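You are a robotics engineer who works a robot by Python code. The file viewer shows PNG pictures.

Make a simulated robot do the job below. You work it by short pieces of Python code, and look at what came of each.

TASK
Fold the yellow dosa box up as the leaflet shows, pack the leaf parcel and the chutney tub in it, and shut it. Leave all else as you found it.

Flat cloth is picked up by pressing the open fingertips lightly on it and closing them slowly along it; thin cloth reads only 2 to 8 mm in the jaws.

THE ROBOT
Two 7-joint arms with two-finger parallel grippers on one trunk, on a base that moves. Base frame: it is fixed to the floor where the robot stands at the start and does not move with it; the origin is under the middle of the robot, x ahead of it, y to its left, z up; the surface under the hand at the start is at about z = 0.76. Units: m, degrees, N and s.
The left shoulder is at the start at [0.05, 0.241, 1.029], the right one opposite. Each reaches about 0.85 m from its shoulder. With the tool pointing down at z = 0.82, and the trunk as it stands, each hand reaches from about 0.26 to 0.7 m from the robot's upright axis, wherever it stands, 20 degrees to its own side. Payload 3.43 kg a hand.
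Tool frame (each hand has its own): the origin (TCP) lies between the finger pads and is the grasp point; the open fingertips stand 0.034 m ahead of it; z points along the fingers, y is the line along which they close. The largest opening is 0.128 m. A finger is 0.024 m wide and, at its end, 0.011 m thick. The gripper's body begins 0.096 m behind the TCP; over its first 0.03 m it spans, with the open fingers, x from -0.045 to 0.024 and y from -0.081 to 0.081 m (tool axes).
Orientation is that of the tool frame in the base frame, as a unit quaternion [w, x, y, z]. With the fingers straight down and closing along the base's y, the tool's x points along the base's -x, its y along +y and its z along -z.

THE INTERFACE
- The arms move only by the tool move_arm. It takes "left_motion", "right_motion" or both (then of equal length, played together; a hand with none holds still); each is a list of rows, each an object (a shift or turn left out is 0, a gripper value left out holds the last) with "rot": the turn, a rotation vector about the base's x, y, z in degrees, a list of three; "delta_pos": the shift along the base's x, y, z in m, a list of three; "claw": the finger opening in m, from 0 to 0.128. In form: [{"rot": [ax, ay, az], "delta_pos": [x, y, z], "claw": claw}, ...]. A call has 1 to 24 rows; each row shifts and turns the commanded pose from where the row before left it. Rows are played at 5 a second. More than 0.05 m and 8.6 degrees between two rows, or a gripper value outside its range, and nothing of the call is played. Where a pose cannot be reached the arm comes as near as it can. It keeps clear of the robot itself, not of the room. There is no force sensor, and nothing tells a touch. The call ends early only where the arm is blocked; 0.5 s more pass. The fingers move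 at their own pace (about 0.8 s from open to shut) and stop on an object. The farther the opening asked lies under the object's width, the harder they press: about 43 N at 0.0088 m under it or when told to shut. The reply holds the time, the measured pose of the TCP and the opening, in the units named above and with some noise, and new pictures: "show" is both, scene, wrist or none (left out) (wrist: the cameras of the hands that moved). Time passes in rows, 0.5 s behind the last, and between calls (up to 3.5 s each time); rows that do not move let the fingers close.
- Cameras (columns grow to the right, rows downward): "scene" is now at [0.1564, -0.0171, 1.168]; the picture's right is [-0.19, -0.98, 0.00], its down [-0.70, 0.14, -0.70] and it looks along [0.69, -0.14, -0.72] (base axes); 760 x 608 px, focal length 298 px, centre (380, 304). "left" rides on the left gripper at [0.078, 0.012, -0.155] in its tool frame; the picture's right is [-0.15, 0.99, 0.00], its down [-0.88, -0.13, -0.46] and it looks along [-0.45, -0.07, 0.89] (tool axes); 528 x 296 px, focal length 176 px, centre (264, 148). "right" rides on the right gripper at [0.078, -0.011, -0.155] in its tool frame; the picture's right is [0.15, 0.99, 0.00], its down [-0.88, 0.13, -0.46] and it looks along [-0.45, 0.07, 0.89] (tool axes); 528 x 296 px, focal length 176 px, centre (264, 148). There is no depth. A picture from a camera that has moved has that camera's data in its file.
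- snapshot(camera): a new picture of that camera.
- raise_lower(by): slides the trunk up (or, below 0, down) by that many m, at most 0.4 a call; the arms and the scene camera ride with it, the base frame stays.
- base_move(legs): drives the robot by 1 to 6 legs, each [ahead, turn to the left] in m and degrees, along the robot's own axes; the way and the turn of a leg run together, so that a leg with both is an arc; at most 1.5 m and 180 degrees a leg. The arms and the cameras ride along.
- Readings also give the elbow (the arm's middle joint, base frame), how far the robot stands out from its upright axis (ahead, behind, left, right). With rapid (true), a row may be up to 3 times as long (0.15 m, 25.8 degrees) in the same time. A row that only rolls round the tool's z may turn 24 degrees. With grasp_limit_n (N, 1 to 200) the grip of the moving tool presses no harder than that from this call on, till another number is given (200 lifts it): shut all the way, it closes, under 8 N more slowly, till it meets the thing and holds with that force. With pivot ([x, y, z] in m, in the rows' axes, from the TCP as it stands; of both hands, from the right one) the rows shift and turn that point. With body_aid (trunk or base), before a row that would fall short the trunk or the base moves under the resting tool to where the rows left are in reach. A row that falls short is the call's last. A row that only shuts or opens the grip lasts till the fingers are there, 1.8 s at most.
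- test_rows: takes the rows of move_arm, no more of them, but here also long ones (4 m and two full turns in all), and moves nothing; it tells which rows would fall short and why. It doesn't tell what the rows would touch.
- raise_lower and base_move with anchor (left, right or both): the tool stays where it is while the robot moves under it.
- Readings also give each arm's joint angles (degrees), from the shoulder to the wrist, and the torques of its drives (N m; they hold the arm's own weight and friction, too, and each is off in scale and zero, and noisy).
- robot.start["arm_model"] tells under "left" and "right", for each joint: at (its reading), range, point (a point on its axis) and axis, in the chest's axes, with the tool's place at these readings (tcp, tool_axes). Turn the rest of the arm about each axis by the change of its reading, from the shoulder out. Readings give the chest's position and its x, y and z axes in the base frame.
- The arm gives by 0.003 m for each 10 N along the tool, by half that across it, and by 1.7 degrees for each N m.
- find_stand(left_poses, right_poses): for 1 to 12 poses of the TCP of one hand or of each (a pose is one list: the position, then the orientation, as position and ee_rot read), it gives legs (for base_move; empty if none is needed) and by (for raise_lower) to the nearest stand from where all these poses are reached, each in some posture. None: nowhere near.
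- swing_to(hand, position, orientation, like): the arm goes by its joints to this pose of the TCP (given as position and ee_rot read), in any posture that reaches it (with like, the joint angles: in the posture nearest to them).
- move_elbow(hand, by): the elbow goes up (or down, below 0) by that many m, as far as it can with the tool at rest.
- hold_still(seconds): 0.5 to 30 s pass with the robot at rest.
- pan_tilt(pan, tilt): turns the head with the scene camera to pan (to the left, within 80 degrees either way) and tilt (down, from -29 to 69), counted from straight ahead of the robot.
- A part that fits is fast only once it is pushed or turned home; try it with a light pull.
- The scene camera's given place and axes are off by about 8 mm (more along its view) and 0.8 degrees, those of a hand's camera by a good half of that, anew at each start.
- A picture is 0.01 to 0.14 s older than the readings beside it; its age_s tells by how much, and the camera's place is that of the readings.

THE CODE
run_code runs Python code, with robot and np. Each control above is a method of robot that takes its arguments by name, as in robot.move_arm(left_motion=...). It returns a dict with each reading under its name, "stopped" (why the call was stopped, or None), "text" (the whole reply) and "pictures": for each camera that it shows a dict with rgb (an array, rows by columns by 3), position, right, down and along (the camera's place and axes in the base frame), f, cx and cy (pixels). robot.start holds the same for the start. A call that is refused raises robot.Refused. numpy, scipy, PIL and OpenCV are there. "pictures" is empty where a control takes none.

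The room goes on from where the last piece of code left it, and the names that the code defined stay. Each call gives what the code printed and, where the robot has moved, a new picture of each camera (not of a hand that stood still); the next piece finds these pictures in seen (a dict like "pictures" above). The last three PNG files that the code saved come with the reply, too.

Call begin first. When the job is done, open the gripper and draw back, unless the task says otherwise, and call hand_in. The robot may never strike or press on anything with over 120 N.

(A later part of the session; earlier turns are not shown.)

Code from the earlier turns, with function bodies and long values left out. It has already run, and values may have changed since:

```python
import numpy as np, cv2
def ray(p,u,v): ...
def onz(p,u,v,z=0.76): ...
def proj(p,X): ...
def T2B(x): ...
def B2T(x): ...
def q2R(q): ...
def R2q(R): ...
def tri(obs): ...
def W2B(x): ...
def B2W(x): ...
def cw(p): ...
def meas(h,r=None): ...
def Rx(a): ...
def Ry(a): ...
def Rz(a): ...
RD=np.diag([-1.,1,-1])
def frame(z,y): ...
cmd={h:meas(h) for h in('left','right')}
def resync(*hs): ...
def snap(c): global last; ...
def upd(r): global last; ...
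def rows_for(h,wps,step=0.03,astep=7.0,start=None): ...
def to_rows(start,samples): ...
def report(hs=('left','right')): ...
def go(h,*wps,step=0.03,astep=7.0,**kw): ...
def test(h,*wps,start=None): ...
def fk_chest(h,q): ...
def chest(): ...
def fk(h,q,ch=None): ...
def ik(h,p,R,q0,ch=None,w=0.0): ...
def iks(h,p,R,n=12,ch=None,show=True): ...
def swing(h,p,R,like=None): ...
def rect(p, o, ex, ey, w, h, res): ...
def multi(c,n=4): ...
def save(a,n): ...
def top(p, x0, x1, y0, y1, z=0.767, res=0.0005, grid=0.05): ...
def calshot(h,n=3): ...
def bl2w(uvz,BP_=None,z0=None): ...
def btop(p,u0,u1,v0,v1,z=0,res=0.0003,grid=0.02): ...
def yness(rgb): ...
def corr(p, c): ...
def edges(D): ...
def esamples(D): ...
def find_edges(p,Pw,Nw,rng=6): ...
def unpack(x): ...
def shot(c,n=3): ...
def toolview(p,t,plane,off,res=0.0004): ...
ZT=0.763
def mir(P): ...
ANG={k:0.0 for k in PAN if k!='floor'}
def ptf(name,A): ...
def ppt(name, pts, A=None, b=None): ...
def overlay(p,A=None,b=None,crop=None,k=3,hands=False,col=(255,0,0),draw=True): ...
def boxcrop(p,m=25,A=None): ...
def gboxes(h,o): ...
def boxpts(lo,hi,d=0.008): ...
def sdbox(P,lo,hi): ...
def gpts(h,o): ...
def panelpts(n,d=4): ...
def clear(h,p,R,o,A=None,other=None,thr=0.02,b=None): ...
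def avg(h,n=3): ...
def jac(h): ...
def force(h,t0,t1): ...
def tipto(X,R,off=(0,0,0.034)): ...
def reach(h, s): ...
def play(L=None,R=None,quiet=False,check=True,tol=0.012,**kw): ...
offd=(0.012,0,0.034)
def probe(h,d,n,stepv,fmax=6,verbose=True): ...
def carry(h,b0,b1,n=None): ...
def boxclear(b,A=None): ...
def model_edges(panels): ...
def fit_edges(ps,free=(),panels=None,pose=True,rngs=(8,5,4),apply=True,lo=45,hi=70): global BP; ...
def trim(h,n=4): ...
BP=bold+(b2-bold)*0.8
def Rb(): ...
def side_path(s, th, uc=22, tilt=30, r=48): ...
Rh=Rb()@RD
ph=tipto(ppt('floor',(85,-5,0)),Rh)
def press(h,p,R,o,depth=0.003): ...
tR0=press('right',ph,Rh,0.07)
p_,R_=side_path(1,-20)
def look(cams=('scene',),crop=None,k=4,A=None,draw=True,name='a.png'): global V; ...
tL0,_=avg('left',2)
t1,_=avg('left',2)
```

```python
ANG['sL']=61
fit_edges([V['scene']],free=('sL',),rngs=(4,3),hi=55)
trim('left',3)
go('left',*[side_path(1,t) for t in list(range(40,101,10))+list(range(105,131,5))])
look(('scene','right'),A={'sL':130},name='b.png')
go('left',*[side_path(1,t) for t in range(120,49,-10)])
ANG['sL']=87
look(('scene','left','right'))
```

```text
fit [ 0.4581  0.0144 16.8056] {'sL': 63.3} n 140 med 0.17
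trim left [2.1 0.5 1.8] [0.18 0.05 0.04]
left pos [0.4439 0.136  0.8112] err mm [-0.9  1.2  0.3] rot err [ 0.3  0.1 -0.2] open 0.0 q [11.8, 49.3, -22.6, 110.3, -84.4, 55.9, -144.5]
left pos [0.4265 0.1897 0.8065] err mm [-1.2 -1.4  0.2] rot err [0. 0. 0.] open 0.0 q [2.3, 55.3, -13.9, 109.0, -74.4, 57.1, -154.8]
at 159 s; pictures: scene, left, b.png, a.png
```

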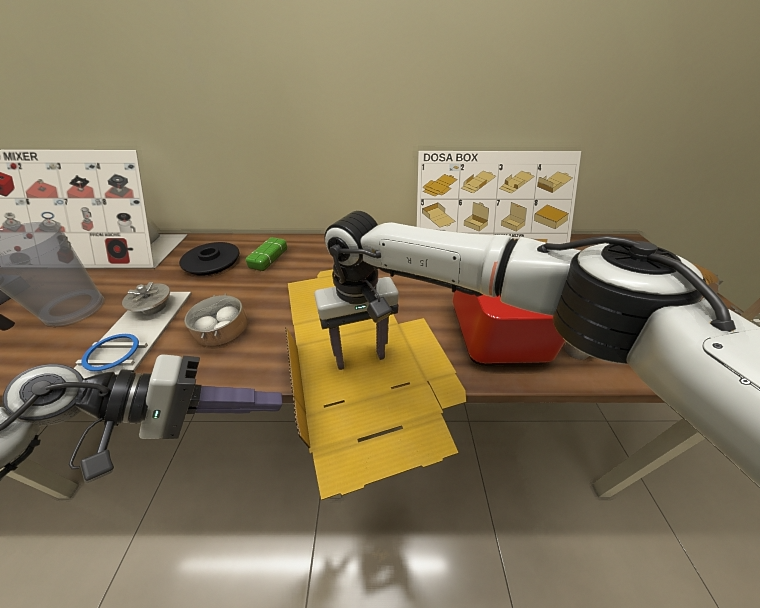

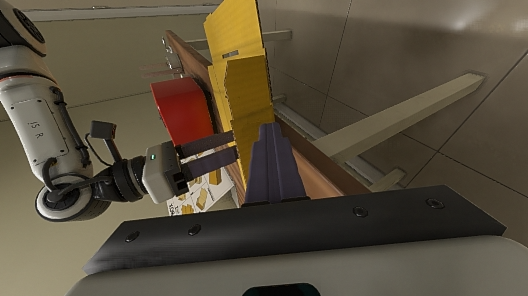

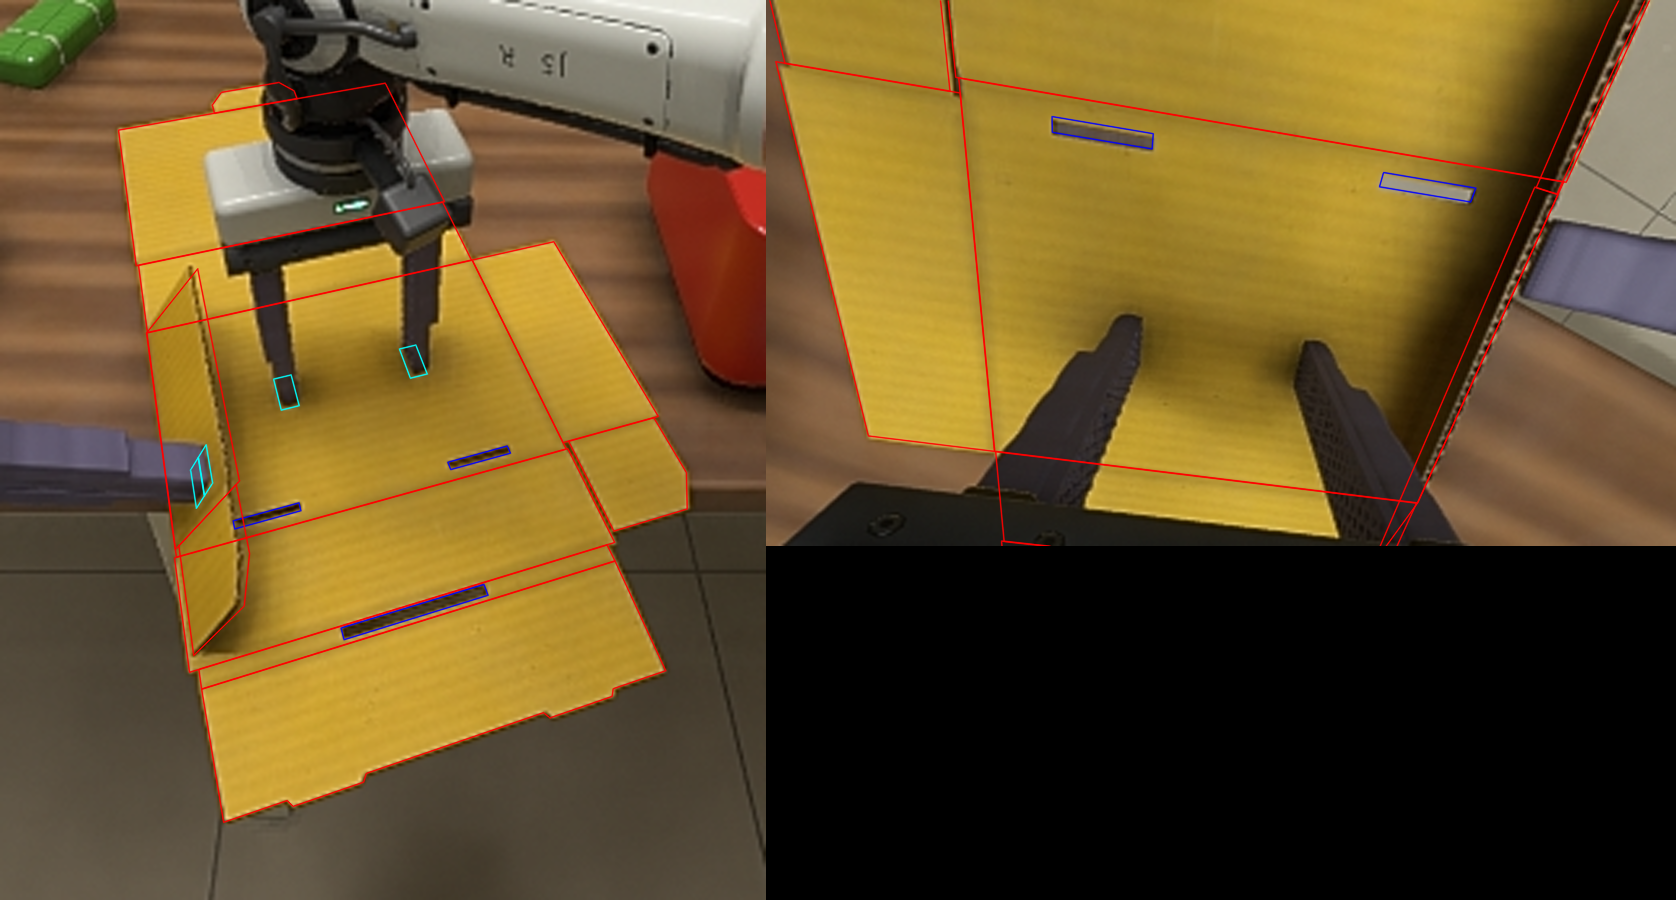

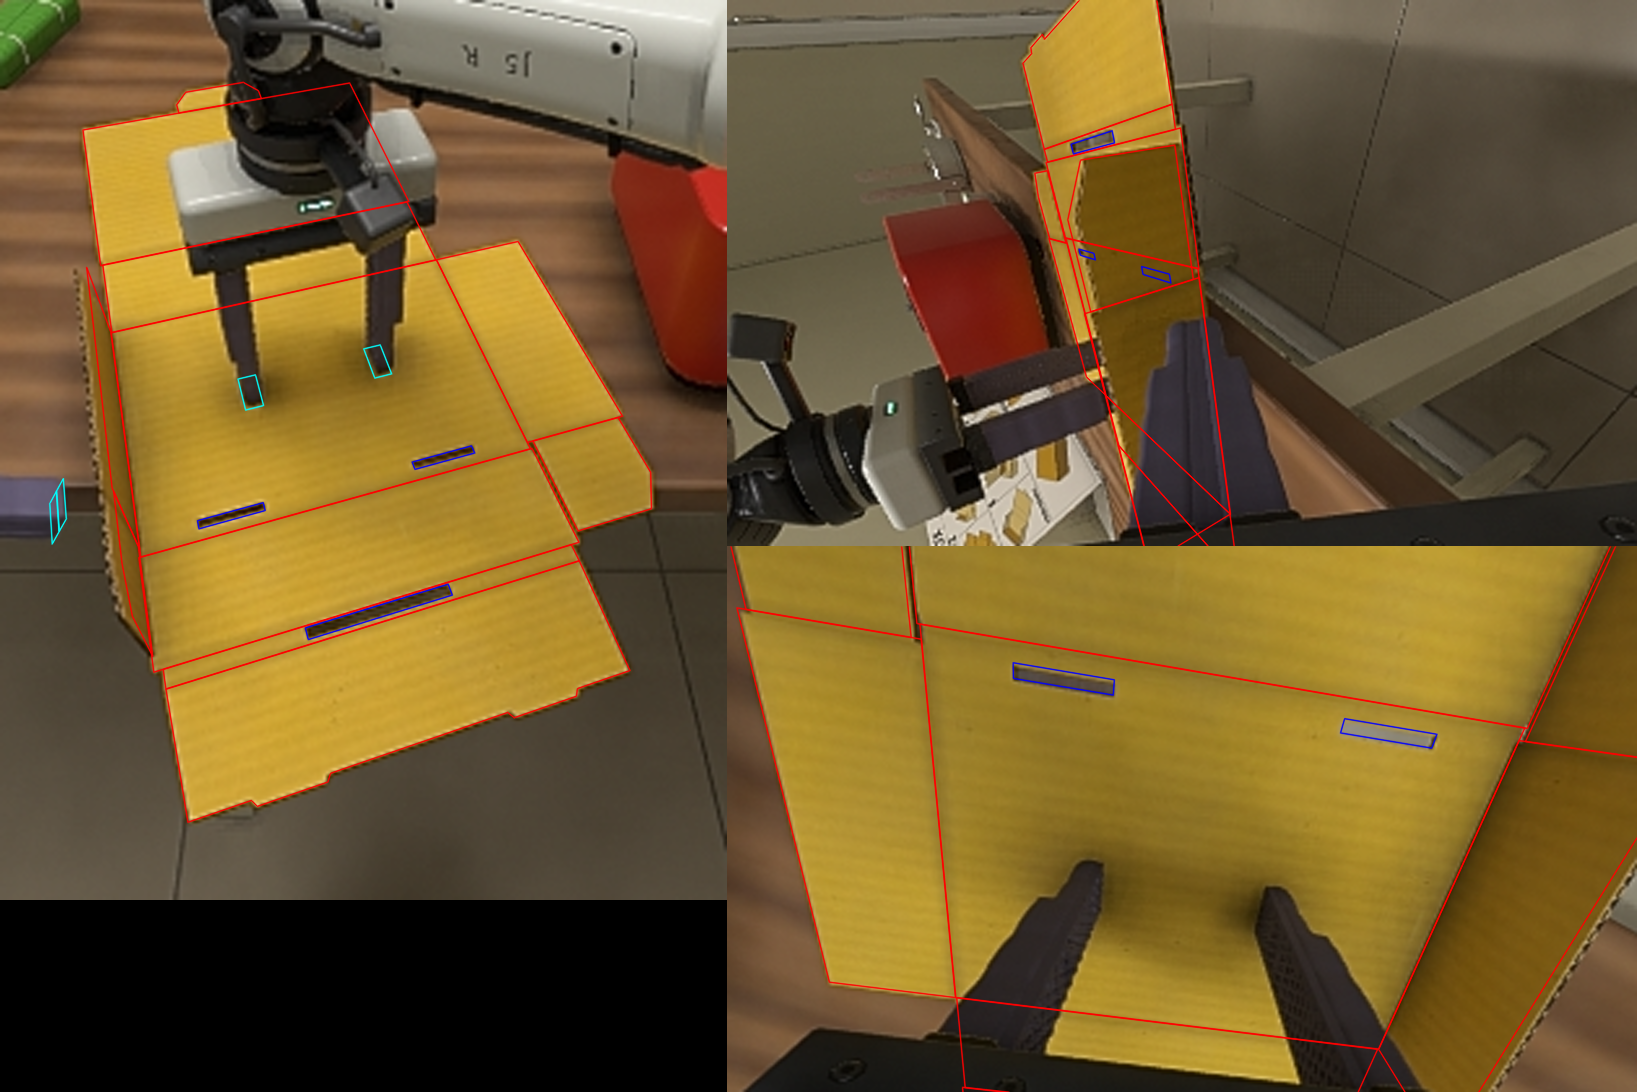

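```python
def scan(p,n,key,a,b_,t0,t1,A=None,hh=120,pxdeg=14):
    ths=np.arange(t0,t1,1/pxdeg); L=np.linspace(a,b_,hh)
    T=np.linspace(t0,t1,41); X=np.array([ppt(n,L,{**(A or {}),key:t}) for t in T]); uv=proj(p,X)
    uv=np.stack([[np.interp(ths,T,uv[:,j,c]) for j in range(hh)] for c in(0,1)],-1).astype(np.float32)
    im=cv2.remap(p['rgb'],uv[...,0],uv[...,1],cv2.INTER_CUBIC); bar=np.zeros((22,im.shape[1],3),np.uint8)
    for t in range(int(np.ceil(t0/5)*5),int(t1),5):
        x_=int((t-t0)*pxdeg); cv2.line(bar,(x_,14),(x_,22),(255,255,255)); cv2.putText(bar,str(t),(x_-9,11),0,0.42,(255,255,255),1)
    return np.vstack([bar,im])
def sscan(p,s,t0=70,t1=110): return scan(p,'sL' if s>0 else 'sR','sL' if s>0 else 'sR',(5,s*174),(150,s*174),t0,t1)
ims=[sscan(V['scene'],1),sscan(V['right'],1)]
upd(robot.hold_still(seconds=25))
V={c:shot(c,2) for c in('scene','right')}
ims+=[sscan(V['scene'],1),sscan(V['right'],1)]
save(np.vstack(ims),'a.png')
```

```text
at 184 s; pictures: scene, a.png
```

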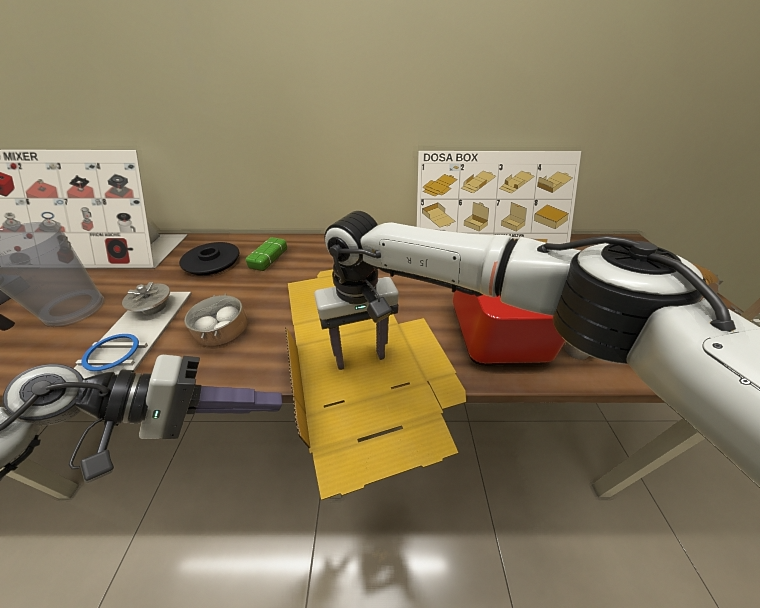

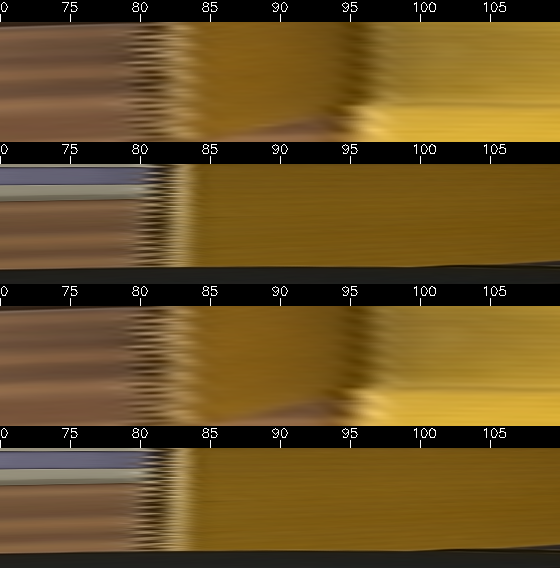

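```python
go('left',*[side_path(1,t) for t in list(range(60,121,10))+[125,130,135,139]],quiet=True)
Vb=shot('right',2)
go('left',*[side_path(1,t) for t in range(130,49,-10)],quiet=True)
V={c:shot(c,2) for c in('scene','right')}
save(np.vstack([sscan(Vb,1,115,155),sscan(V['scene'],1),sscan(V['right'],1)]),'a.png')
```

```text
at 189 s; pictures: scene, a.png
```

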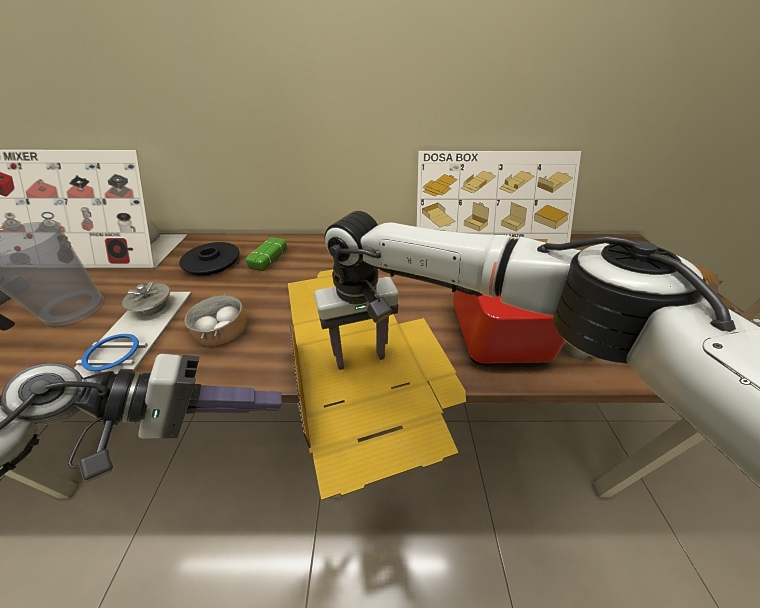

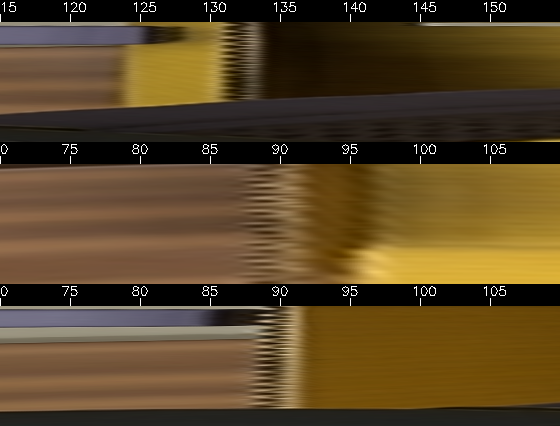

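```python
ANG['sL']=90.5
go('right',(cmd['right'][0]+[0,0,0.1],None),([0.42,-0.15,1.0],RD),([0.38,-0.28,1.0],RD),quiet=True)
Rg=Rb()@RD; pg=tipto(ppt('sL',(85,140,-1.0)),Rg); print(pg,clear('left',pg,Rg,0.04))
p_,R_=cmd['left']
go('left',(p_+Rb()@[0,0.03,0.1],R_))
q,e,m=ik('left',pg+[-0.03,0.03,0.12],Rg,np.array([87,43,-94,99,-93,84,-124.]),w=1); print(q,e,m)
swing('left',pg+[-0.03,0.03,0.12],Rg,q)
```

```text
[0.5069 0.1469 0.825 ] []
left pos [0.4177 0.2205 0.9049] err mm [-1.3  0.6 -1.4] rot err [0.3 0.1 0. ] open 0.0 q [0.6, 65.7, -0.4, 116.3, -64.8, 62.1, -146.4]
[ 109.7006   39.2222 -102.4208   98.3518  -74.9712   88.1457 -105.7662] 0.0022673189003028036 26.854299375985747
left pos [0.4772 0.1766 0.946 ] err mm [ 0.3 -0.3  1. ] rot err [-0.2  0.  -0.2] open 0.0 q [107.7, 39.4, -99.5, 97.8, -76.1, 90.0, -105.8]
at 199 s; pictures: scene, right, left
```

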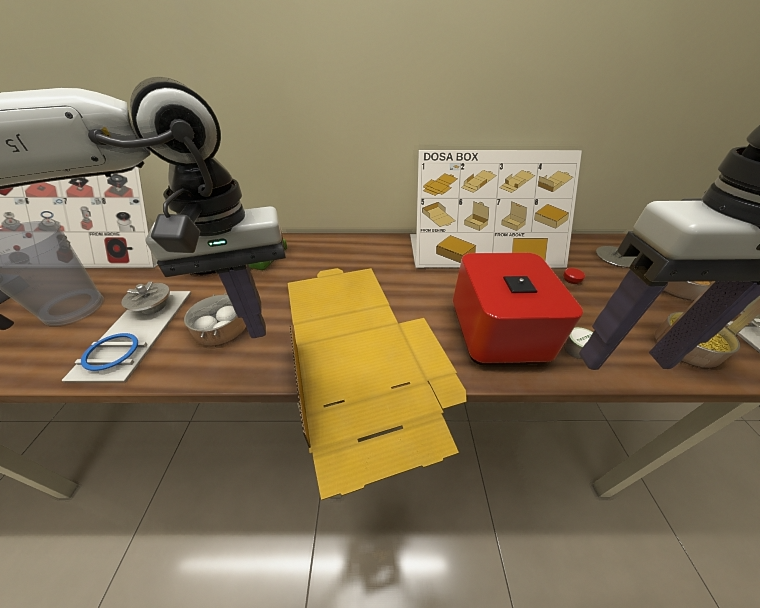

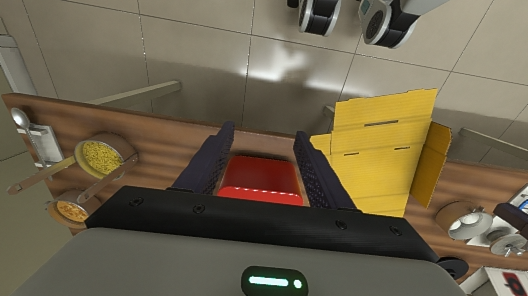

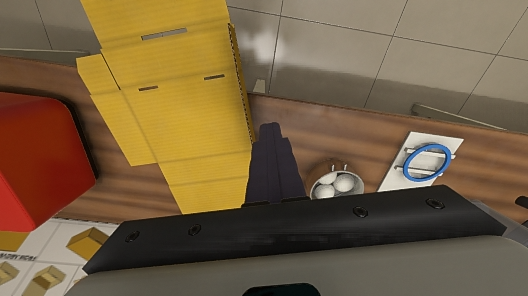

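```python
go('left',(pg+[0,0,0.06],Rg,0.04),quiet=True); trim('left',3)
go('left',(pg,Rg),step=0.02,quiet=True)
go('left',(None,None,0.008),quiet=True,check=False,grasp_limit_n=15); go('left',(None,None,0.0),check=False)
b2=np.array([0.430,0.06,-8])
for t in np.linspace(0,1,4): print(boxclear(BP+(b2-BP)*t))
play(L=carry('left',BP,b2,n=14)); BP=b2.copy()
S=shot('scene'); fit_edges([S],rngs=(10,6,4),panels=['sR','eR','front','flap','back','lid','tongue']); look(('scene','left'))
```

```text
trim left [0.1 0.3 1. ] [-0.14  0.01 -0.17]
left pos [0.5063 0.1463 0.8233] err mm [-0.6 -0.6 -1.7] rot err [0.4 0.1 0.3] open 0.0019 q [94.9, 31.1, -105.3, 89.6, -85.6, 77.7, -105.2]
{'red': 32}
{'red': 46}
{'red': 53, 'leaflet': 51}
{'red': 49}
left pos [0.5296 0.1602 0.8232] err mm [-0.3  0.4 -1.8] rot err [-0.1  0.1  0.1] open 0.0024 q [93.7, 31.1, -103.8, 84.1, -85.4, 78.5, -135.5]
fit [ 0.4311  0.0591 -6.9505] {} n 141 med 0.19
at 209 s; pictures: scene, left, a.png
```

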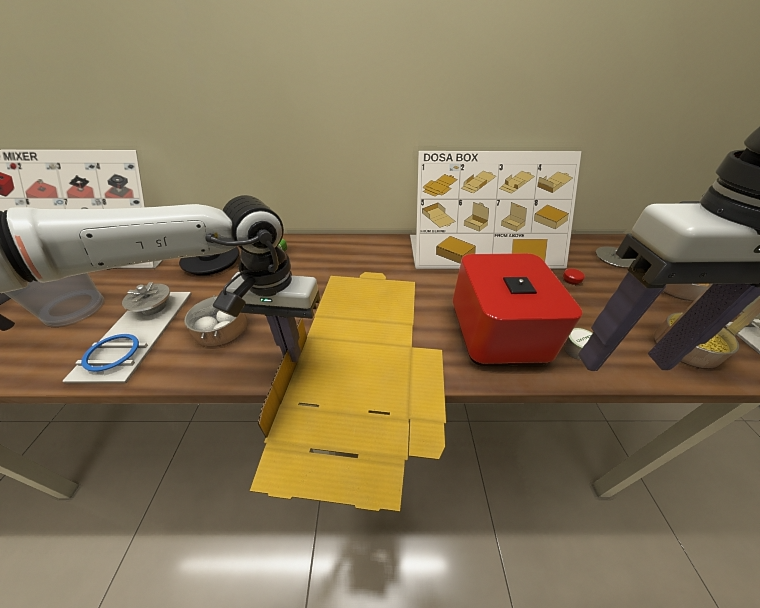

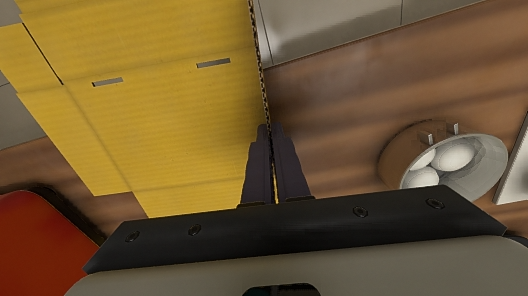

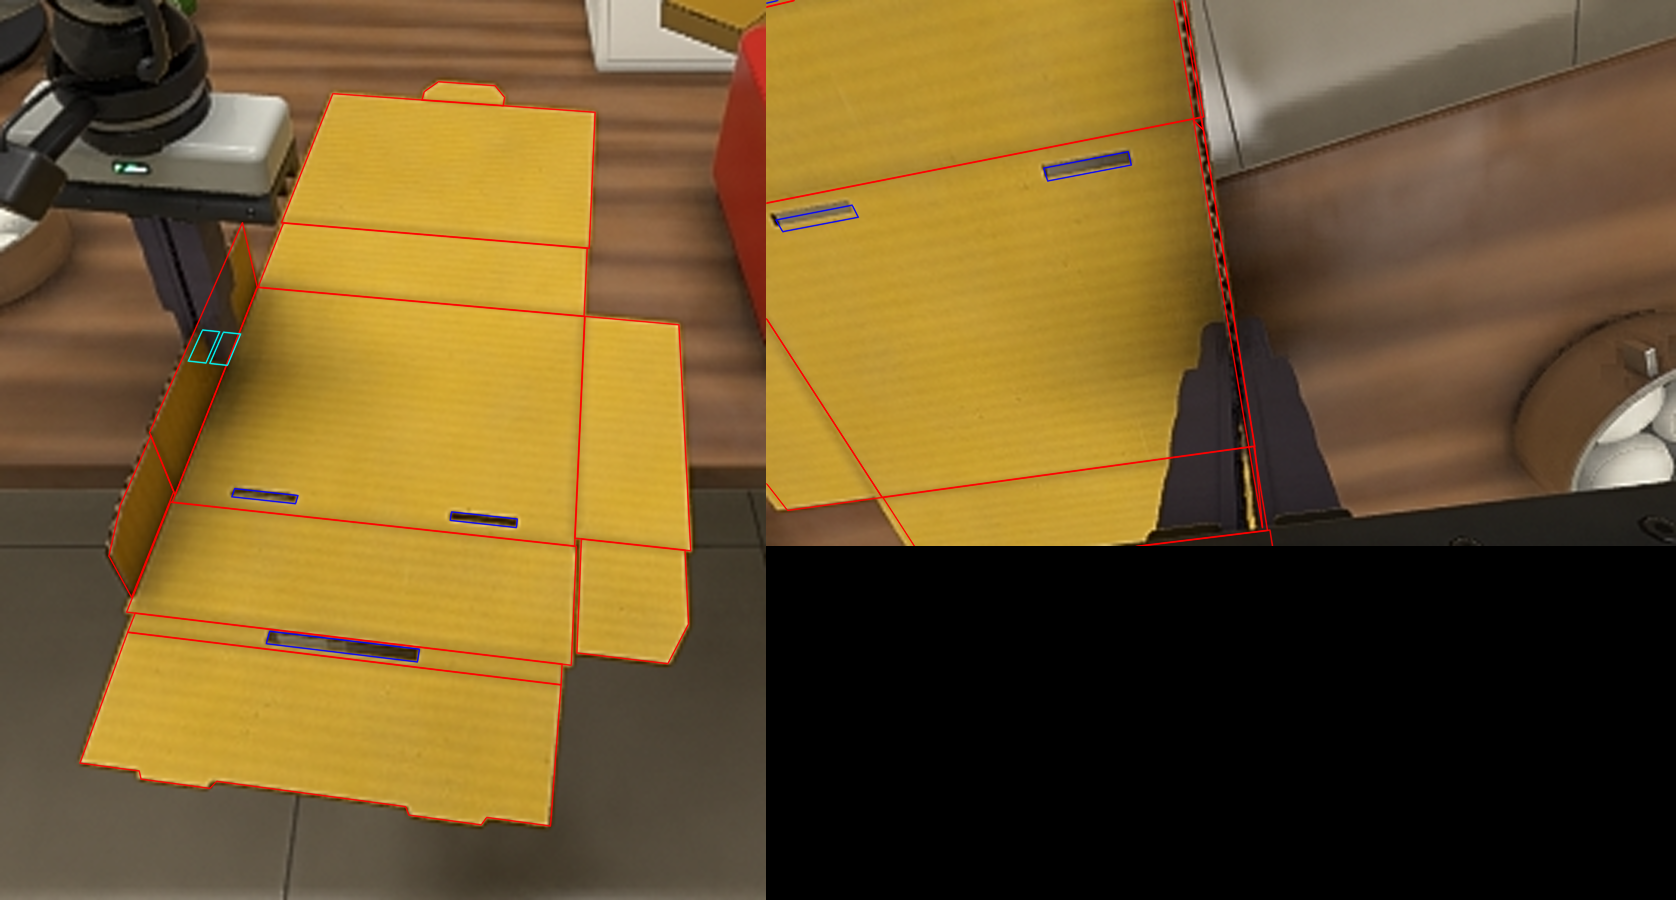

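```python
go('left',(None,None,0.03),check=False,quiet=True); go('left',(cmd['left'][0]+[0,0,0.075],None),quiet=True)
S=shot('scene'); fit_edges([S,shot('left')],rngs=(6,4),panels=['sR','eR','front','flap','back','lid','tongue'])
Rh=Rb()@RD; ph=tipto(ppt('floor',(85,5,0)),Rh)
go('left',(ph+[0,0,0.1],Rh,0.07),quiet=True)
tL0=press('left',ph,Rh,0.07,0.0045)
for th in(-20,0,30,60,90,120,140):
    p_,R_=side_path(-1,th); print(th,p_,clear('right',p_,R_,0.0,{'sR':max(th,0)},other=(ph,Rh,0.07)))
p_,R_=side_path(-1,-20)
test('right',([0.38,-0.25,0.9],None),(p_+Rb()@[0,-0.06,0.06],R_),(p_+Rb()@[0,-0.04,0],R_),(p_,R_),*[side_path(-1,t) for t in(0,45,90,140)])
```

```text
fit [ 0.4301  0.0599 -7.55  ] {} n 214 med 0.26
trim left [-1.2 -1.6 -2.1] [0.35 0.16 0.21]
press force [ 1.4 -0.2 -7.9] z err -0.3
-20 [ 0.4268 -0.1324  0.7408] [(6.2, 'conn', 'table')]
0 [ 0.4263 -0.1367  0.7618] [(0.7, 'f+tip', 'sR'), (8.3, 'f+tip', 'eR')]
30 [ 0.4272 -0.1295  0.7931] [(1.0, 'f+tip', 'sR'), (8.1, 'f+tip', 'eR')]
60 [ 0.4294 -0.1128  0.8114] [(1.7, 'f+tip', 'sR'), (8.0, 'f+tip', 'eR')]
90 [ 0.4326 -0.0893  0.8188] [(1.7, 'f+tip', 'sR'), (8.1, 'f+tip', 'eR')]
120 [ 0.4357 -0.0652  0.8134] [(1.0, 'f+tip', 'sR'), (8.1, 'f-tip', 'eR')]
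140 [ 0.4368 -0.0574  0.8077] [(1.6, 'f-tip', 'sR'), (8.0, 'f-tip', 'eR')]
every row is in reach
at 218 s; pictures: scene, left
```

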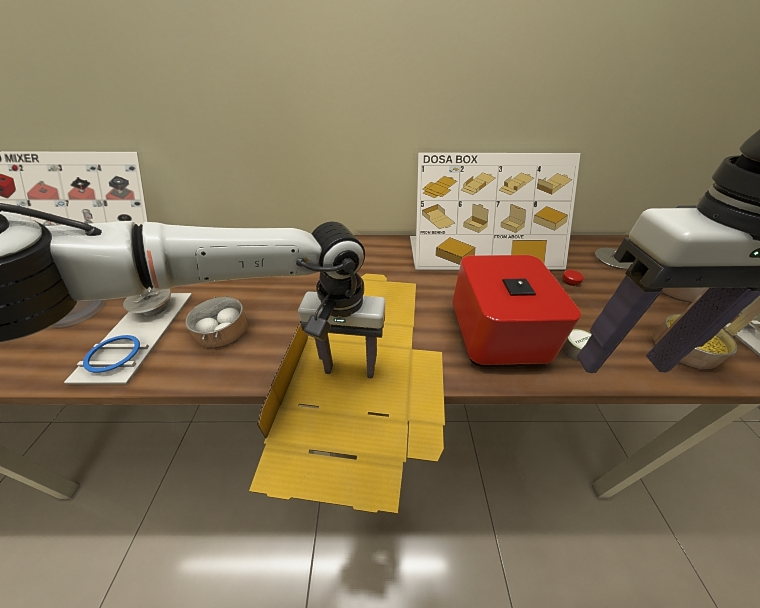

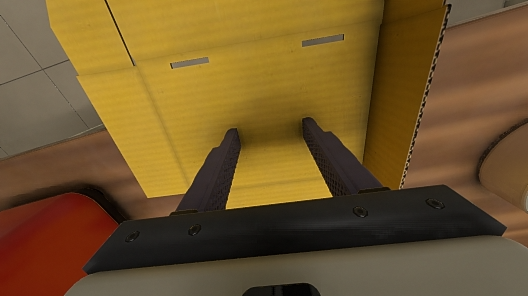

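```python
sp=lambda t: side_path(-1,t,uc=19)
p_,R_=sp(-13)
go('right',([0.38,-0.25,0.9],None,0.0),(p_+Rb()@[0,-0.06,0.06],R_),(p_+Rb()@[0,-0.04,0.005],R_),quiet=True); trim('right',3)
go('left',(cmd['left'][0]+[0,0,-0.001],None),check=False,quiet=True)
go('right',(p_,R_),quiet=True)
go('right',*[sp(t) for t in range(-10,51,5)])
look(('scene','left','right'),A={'sR':50})
```

```text
trim right [-0.4 -0.7  1.4] [-0.21 -0.3   0.07]
right pos [ 0.4261 -0.1184  0.8054] err mm [ 0.5  0.6 -0.9] rot err [0.  0.2 0. ] open 0.0 q [27.1, 55.8, -44.6, 106.7, -70.4, 50.7, -155.2]
at 228 s; pictures: scene, right, a.png
```

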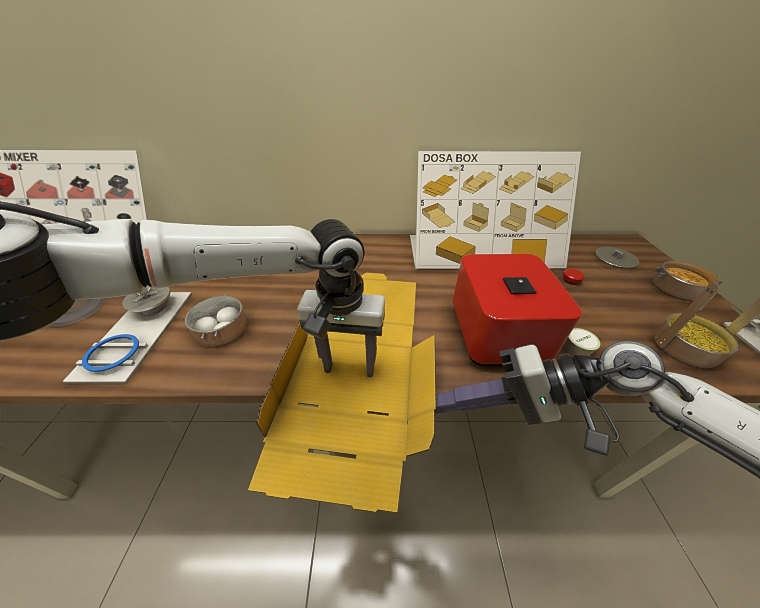

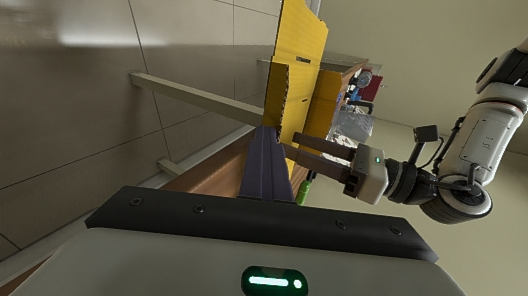

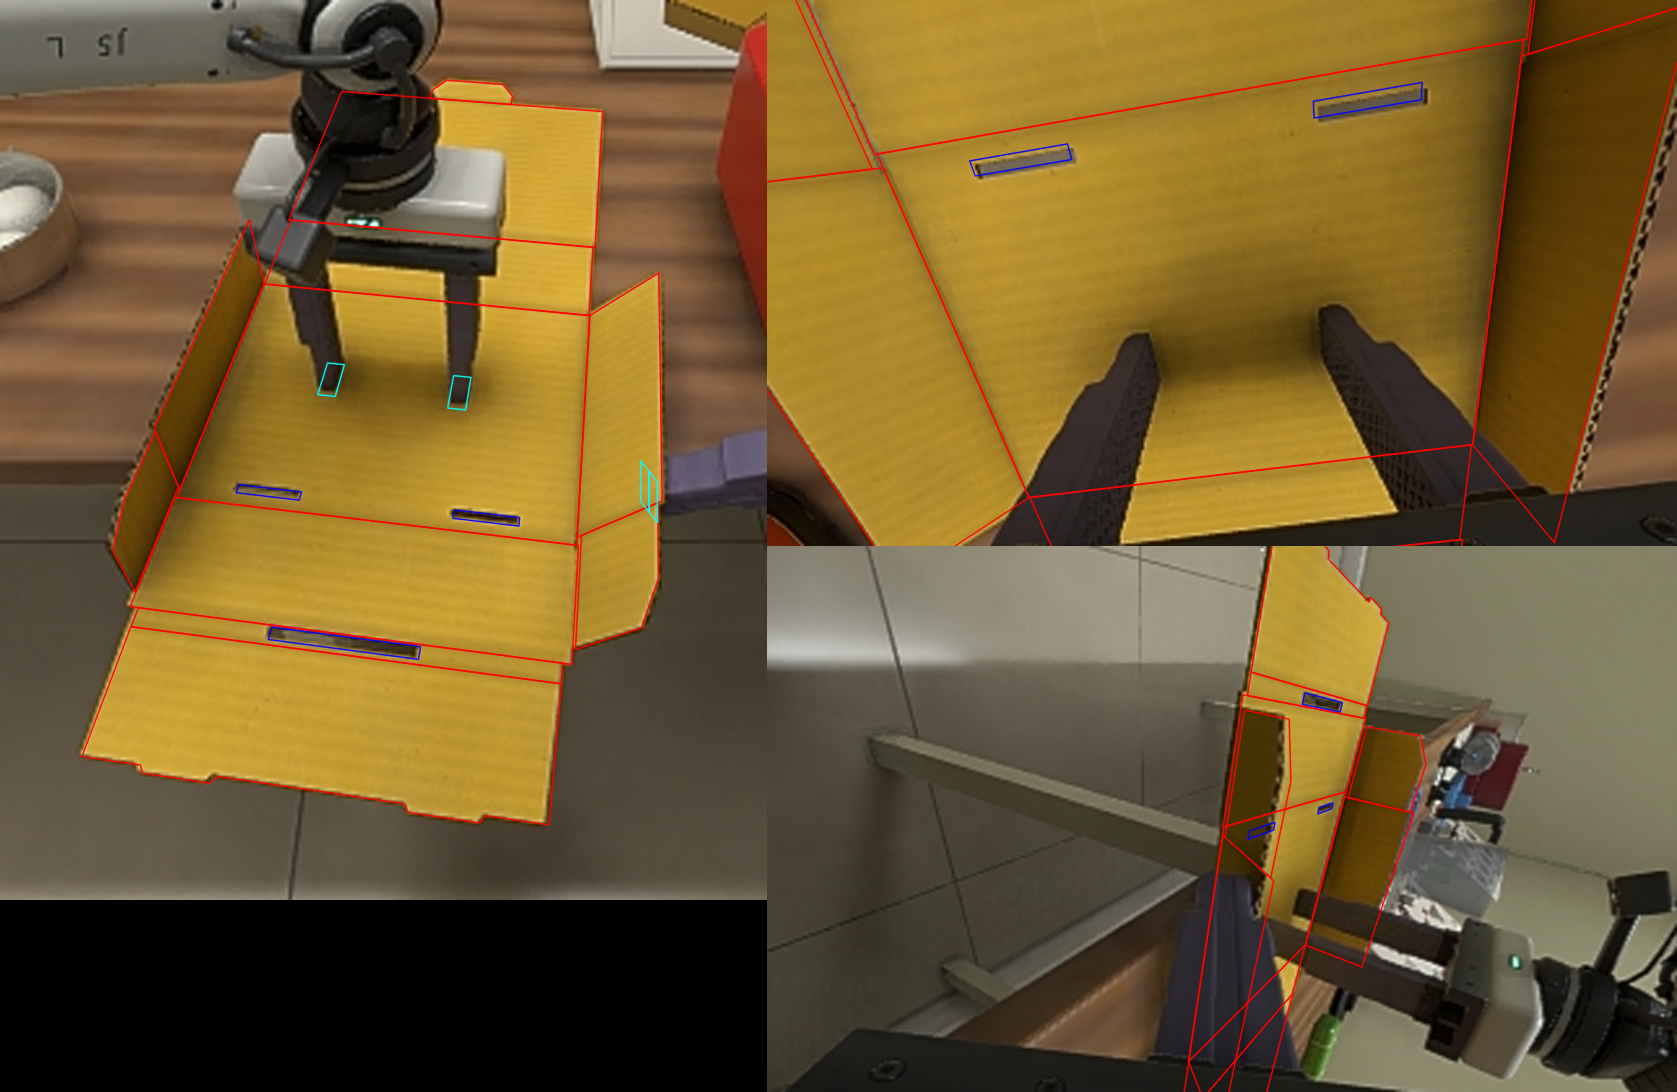

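```python
go('right',*[sp(t) for t in list(range(55,131,5))+[134]],quiet=True)
Vb=shot('left',2)
go('right',*[sp(t) for t in range(125,49,-10)],quiet=True)
V={c:shot(c,2) for c in('scene','left')}
save(np.vstack([sscan(Vb,-1,115,155),sscan(V['scene'],-1),sscan(V['left'],-1),sscan(V['scene'],1),sscan(V['left'],1)]),'a.png')
```

```text
at 234 s; pictures: scene, right, a.png
```

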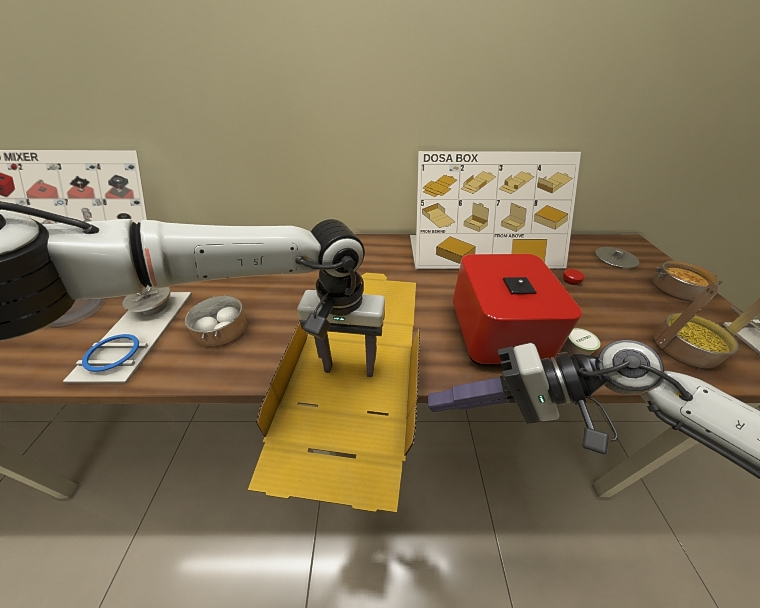

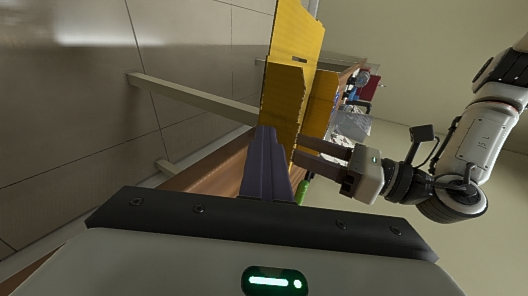

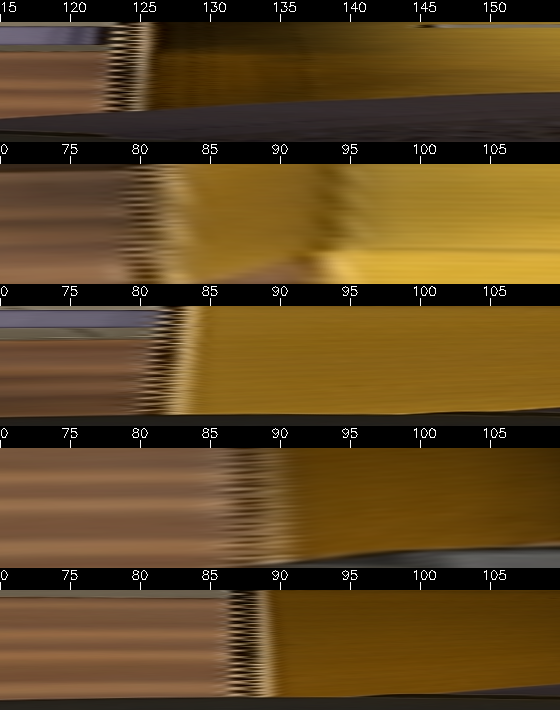

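```python
go('right',*[sp(t) for t in list(range(60,121,10))+[125,130,135,139,142]],quiet=True)
Vb=shot('left',2)
go('right',*[sp(t) for t in range(130,49,-10)],quiet=True)
V={c:shot(c,2) for c in('scene','left')}
save(np.vstack([sscan(Vb,-1,115,155),sscan(V['scene'],-1),sscan(V['left'],-1),sscan(V['scene'],1),sscan(V['left'],1)]),'a.png')
```

```text
at 239 s; pictures: scene, right, a.png
```

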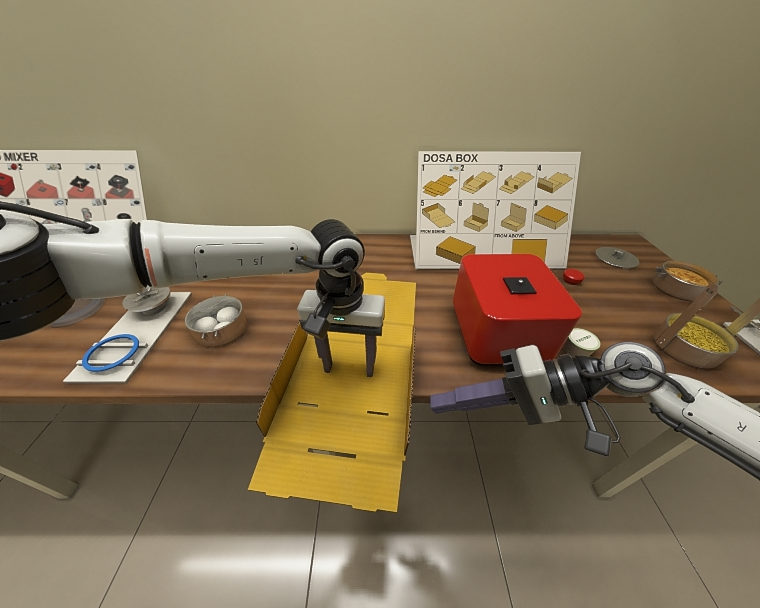

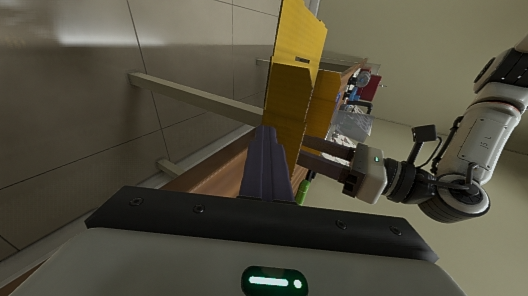

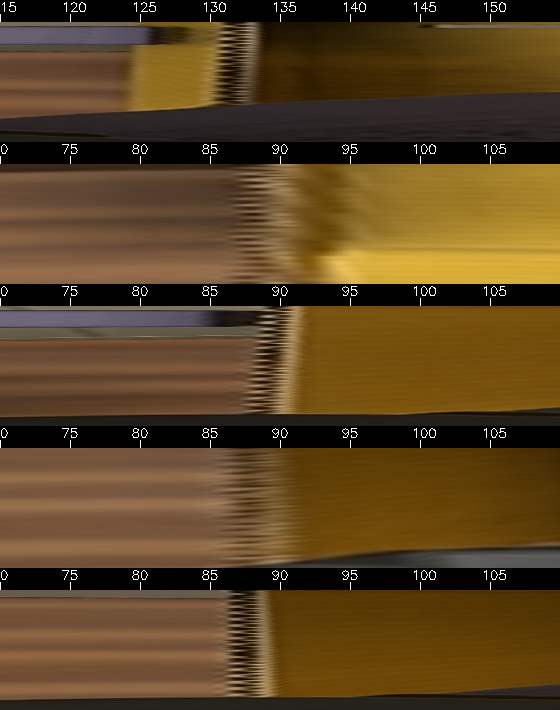

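```python
ANG['sL']=90.3; ANG['sR']=90.3
fit_edges([V['scene'],V['left']],rngs=(4,3),panels=['front','flap','back','lid','tongue'])
def pnormal(n,A=None):
    X=ppt(n,[(0,0,0),(0,0,1000)],A); return X[1]-X[0]
def tipc(o): return np.array([[x_,s_*(o/2+y_),z_] for x_ in(-.012,.012) for s_ in(1,-1) for y_,z_ in((0.008,0.034),(0.011,0.028))])
def touch(n,A,flat,R,o=0.0,side=-1,soft=0.002,t=3.0):
    # fingertip pushes panel n from its outer face (side=-1) or its inner face (+1), contact at flat (u,v)
    N=-side*pnormal(n,A); Cn=tipc(o)@R.T; d=Cn@N; w=np.exp((d-d.max())/soft); w/=w.sum(); sp_=w@Cn; sp_=sp_+N*(d.max()-sp_@N)
    return ppt(n,(flat[0],flat[1],-t if side<0 else 0),A)-sp_,R
def ear_path(s,ph_,r=45,yaw=25,tilt=30,zlow=0.006):
    R=Rb()@Rz(-s*yaw)@Ry(-tilt)@RD; n='eL' if s>0 else 'eR'
    p,_=touch(n,{n:ph_},(2-r,s*130),R); p[2]=ZT+zlow-(tipc(0)@R.T)[:,2].min(); return p,R
ph2=tipto(ppt('floor',(115,5,0)),Rh)
for t in(-20,0,30,60,90,110,135):
    p_,R_=ear_path(-1,t); print(t,p_,clear('right',p_,R_,0.0,{'eR':max(t,0)},other=(ph,Rh,0.07)),clear('right',p_,R_,0.0,{'eR':max(t,0)},other=(ph2,Rh,0.09))[-1])
p_,R_=ear_path(-1,-20)
test('right',(cmd['right'][0]+Rb()@[-0.04,-0.03,0.05],None),(p_+[0,-0.02,0.06],R_),(p_,R_),*[ear_path(-1,t) for t in(0,45,90,135)])
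```

```text
fit [ 0.4308  0.0614 -7.7574] {} n 91 med 0.12
Traceback (most recent call last):
  File "code40", line 16, in <module>
    p_,R_=ear_path(-1,t); print(t,p_,clear('right',p_,R_,0.0,{'eR':max(t,0)},other=(ph,Rh,0.07)),clear('right',p_,R_,0.0,{'eR':max(t,0)},other=(ph2,Rh,0.09))[-1])
                                                                                                 ~~~~~~~~~~~~~~~~~~~~~~~~~~~~~~~~~~~~~~~~~~~~~~~~~~~~~~~~~~~~^^^^
IndexError: list index out of range
at 239 s; pictures: none, as the robot has not moved
```

```python
for t in(-20,0,30,60,90,110,135):
    p_,R_=ear_path(-1,t); print(t,p_,clear('right',p_,R_,0.0,{'eR':max(t,0)},other=(ph,Rh,0.07)))
p_,R_=ear_path(-1,-20)
test('right',(cmd['right'][0]+Rb()@[-0.04,-0.03,0.05],None),(p_+[0,-0.02,0.06],R_),(p_,R_),*[ear_path(-1,t) for t in(0,45,90,135)])
```

```text
-20 [ 0.3596 -0.0788  0.8044] []
0 [ 0.3516 -0.0642  0.8044] [(1.9, 'f+tip', 'eR'), (11.1, 'f+tip', 'front')]
30 [ 0.3577 -0.0413  0.8044] [(2.1, 'f+tip', 'eR'), (6.0, 'f+tip', 'front'), (8.7, 'f+tip', 'spine')]
60 [ 0.3723 -0.0205  0.8044] [(3.0, 'f+tip', 'eR'), (6.0, 'f+tip', 'front')]
90 [ 0.3924 -0.0043  0.8044] [(1.9, 'f-tip', 'eR'), (6.0, 'f-tip', 'front')]
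110 [ 0.4084 -0.0071  0.8044] [(1.7, 'f-tip', 'eR'), (6.0, 'f-tip', 'floor'), (6.0, 'f-tip', 'front')]
135 [ 0.4247 -0.0172  0.8044] [(2.1, 'f-tip', 'eR'), (6.0, 'f-tip', 'floor'), (10.3, 'f+tip', 'front')]
right hand would fall short: row 2 (row 2: joint 4 at its end (1 is at the shoulder); short by 0.007 m and 8.0 degrees; another posture of the arm reaches the last pose; with body_aid the robot looks for a place from which the rows are in reach)
at 239 s; pictures: scene
```

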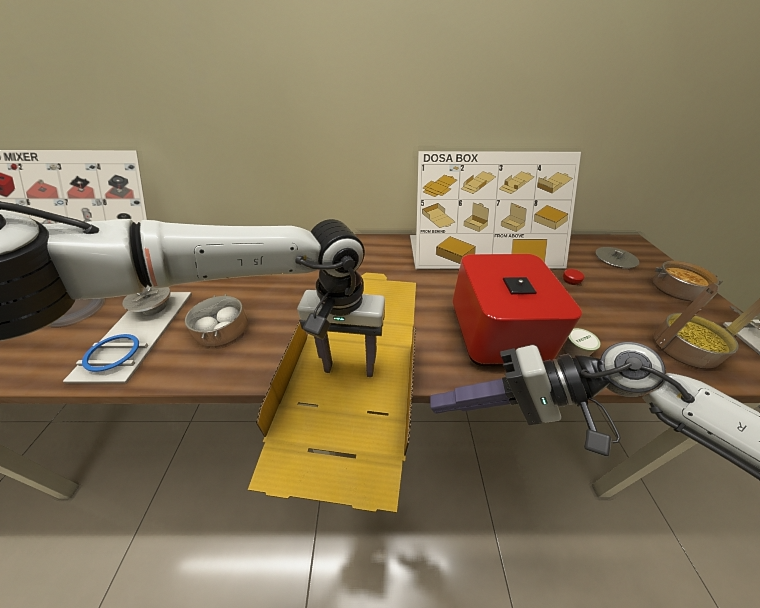

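```python
play(L=rows_for('left',[(cmd['left'][0]+[0,0,0.1],None)]),R=rows_for('right',[(cmd['right'][0]+Rb()@[0,-0.05,0.1],None)]),quiet=True)
upd(robot.base_move(legs=[[-0.08,0]])); resync(); print(chest()[0])
S=shot('scene'); fit_edges([S,shot('left')],rngs=(5,4,3),panels=['front','flap','back','lid','tongue'])
Rh=Rb()@Ry(-8)@RD; ph=tipto(ppt('floor',(100,0,0)),Rh,offd)
go('left',(ph+[0,0,0.11],Rh,0.08),quiet=True)
tL0=press('left',ph,Rh,0.08,0.005)
p_,R_=ear_path(-1,-20)
print(clear('right',*ear_path(-1,135),0.0,{'eR':135},other=(ph,Rh,0.08)))
test('right',(p_+[0,-0.03,0.09],R_),(p_+[0,-0.01,0.0],R_),(p_,R_),*[ear_path(-1,t) for t in(0,45,90,135)])
```

```text
[-0.0781 -0.0015  1.1045]
fit [ 0.43    0.0616 -7.7862] {} n 117 med 0.29
trim left [ 3.6 -0.9 -1.7] [-0.03  0.27 -0.21]
press force [ 0.1 -0.4 -8.9] z err -0.0
[(2.1, 'f-tip', 'eR'), (6.0, 'f-tip', 'floor'), (10.3, 'f+tip', 'front')]
every row is in reach
at 249 s; pictures: scene, right, left
```

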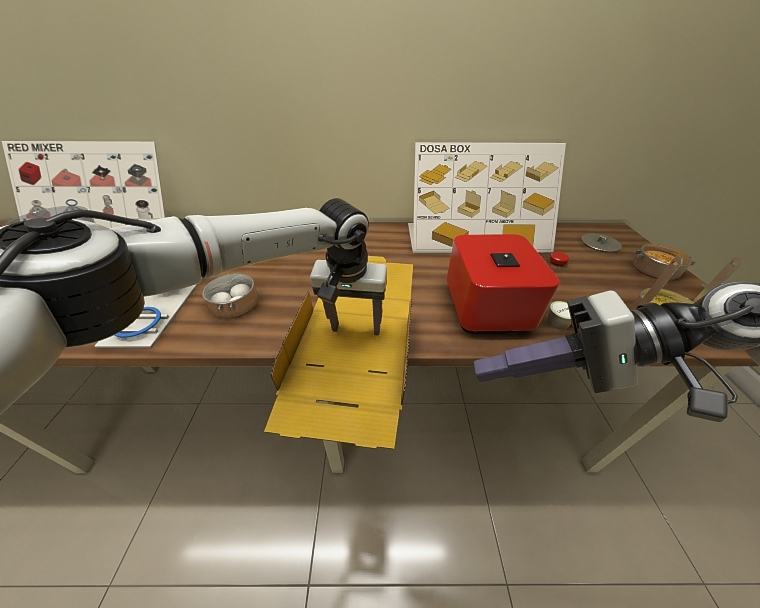

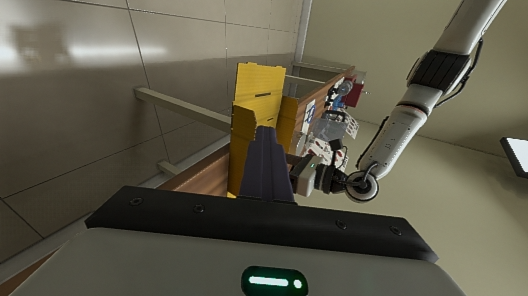

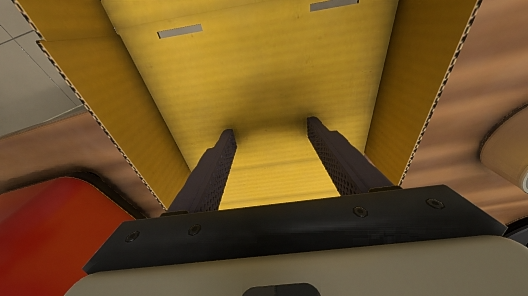

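```python
go('right',(p_+[0,-0.03,0.09],R_),(p_+[0,-0.01,0.0],R_),quiet=True); trim('right',3)
go('right',*[ear_path(-1,t) for t in range(-20,81,8)])
look(('scene','left','right'),A={'eR':76})
```

```text
trim right [ 1.6 -0.3 -1.3] [-0.02  0.09 -0.37]
right pos [ 0.3795 -0.0064  0.8027] err mm [-1.2  1.1 -1.7] rot err [-0.1  0.2  0.2] open 0.0 q [58.7, 20.7, -76.2, 113.1, -144.1, 90.4, -114.8]
at 257 s; pictures: scene, right, a.png
```

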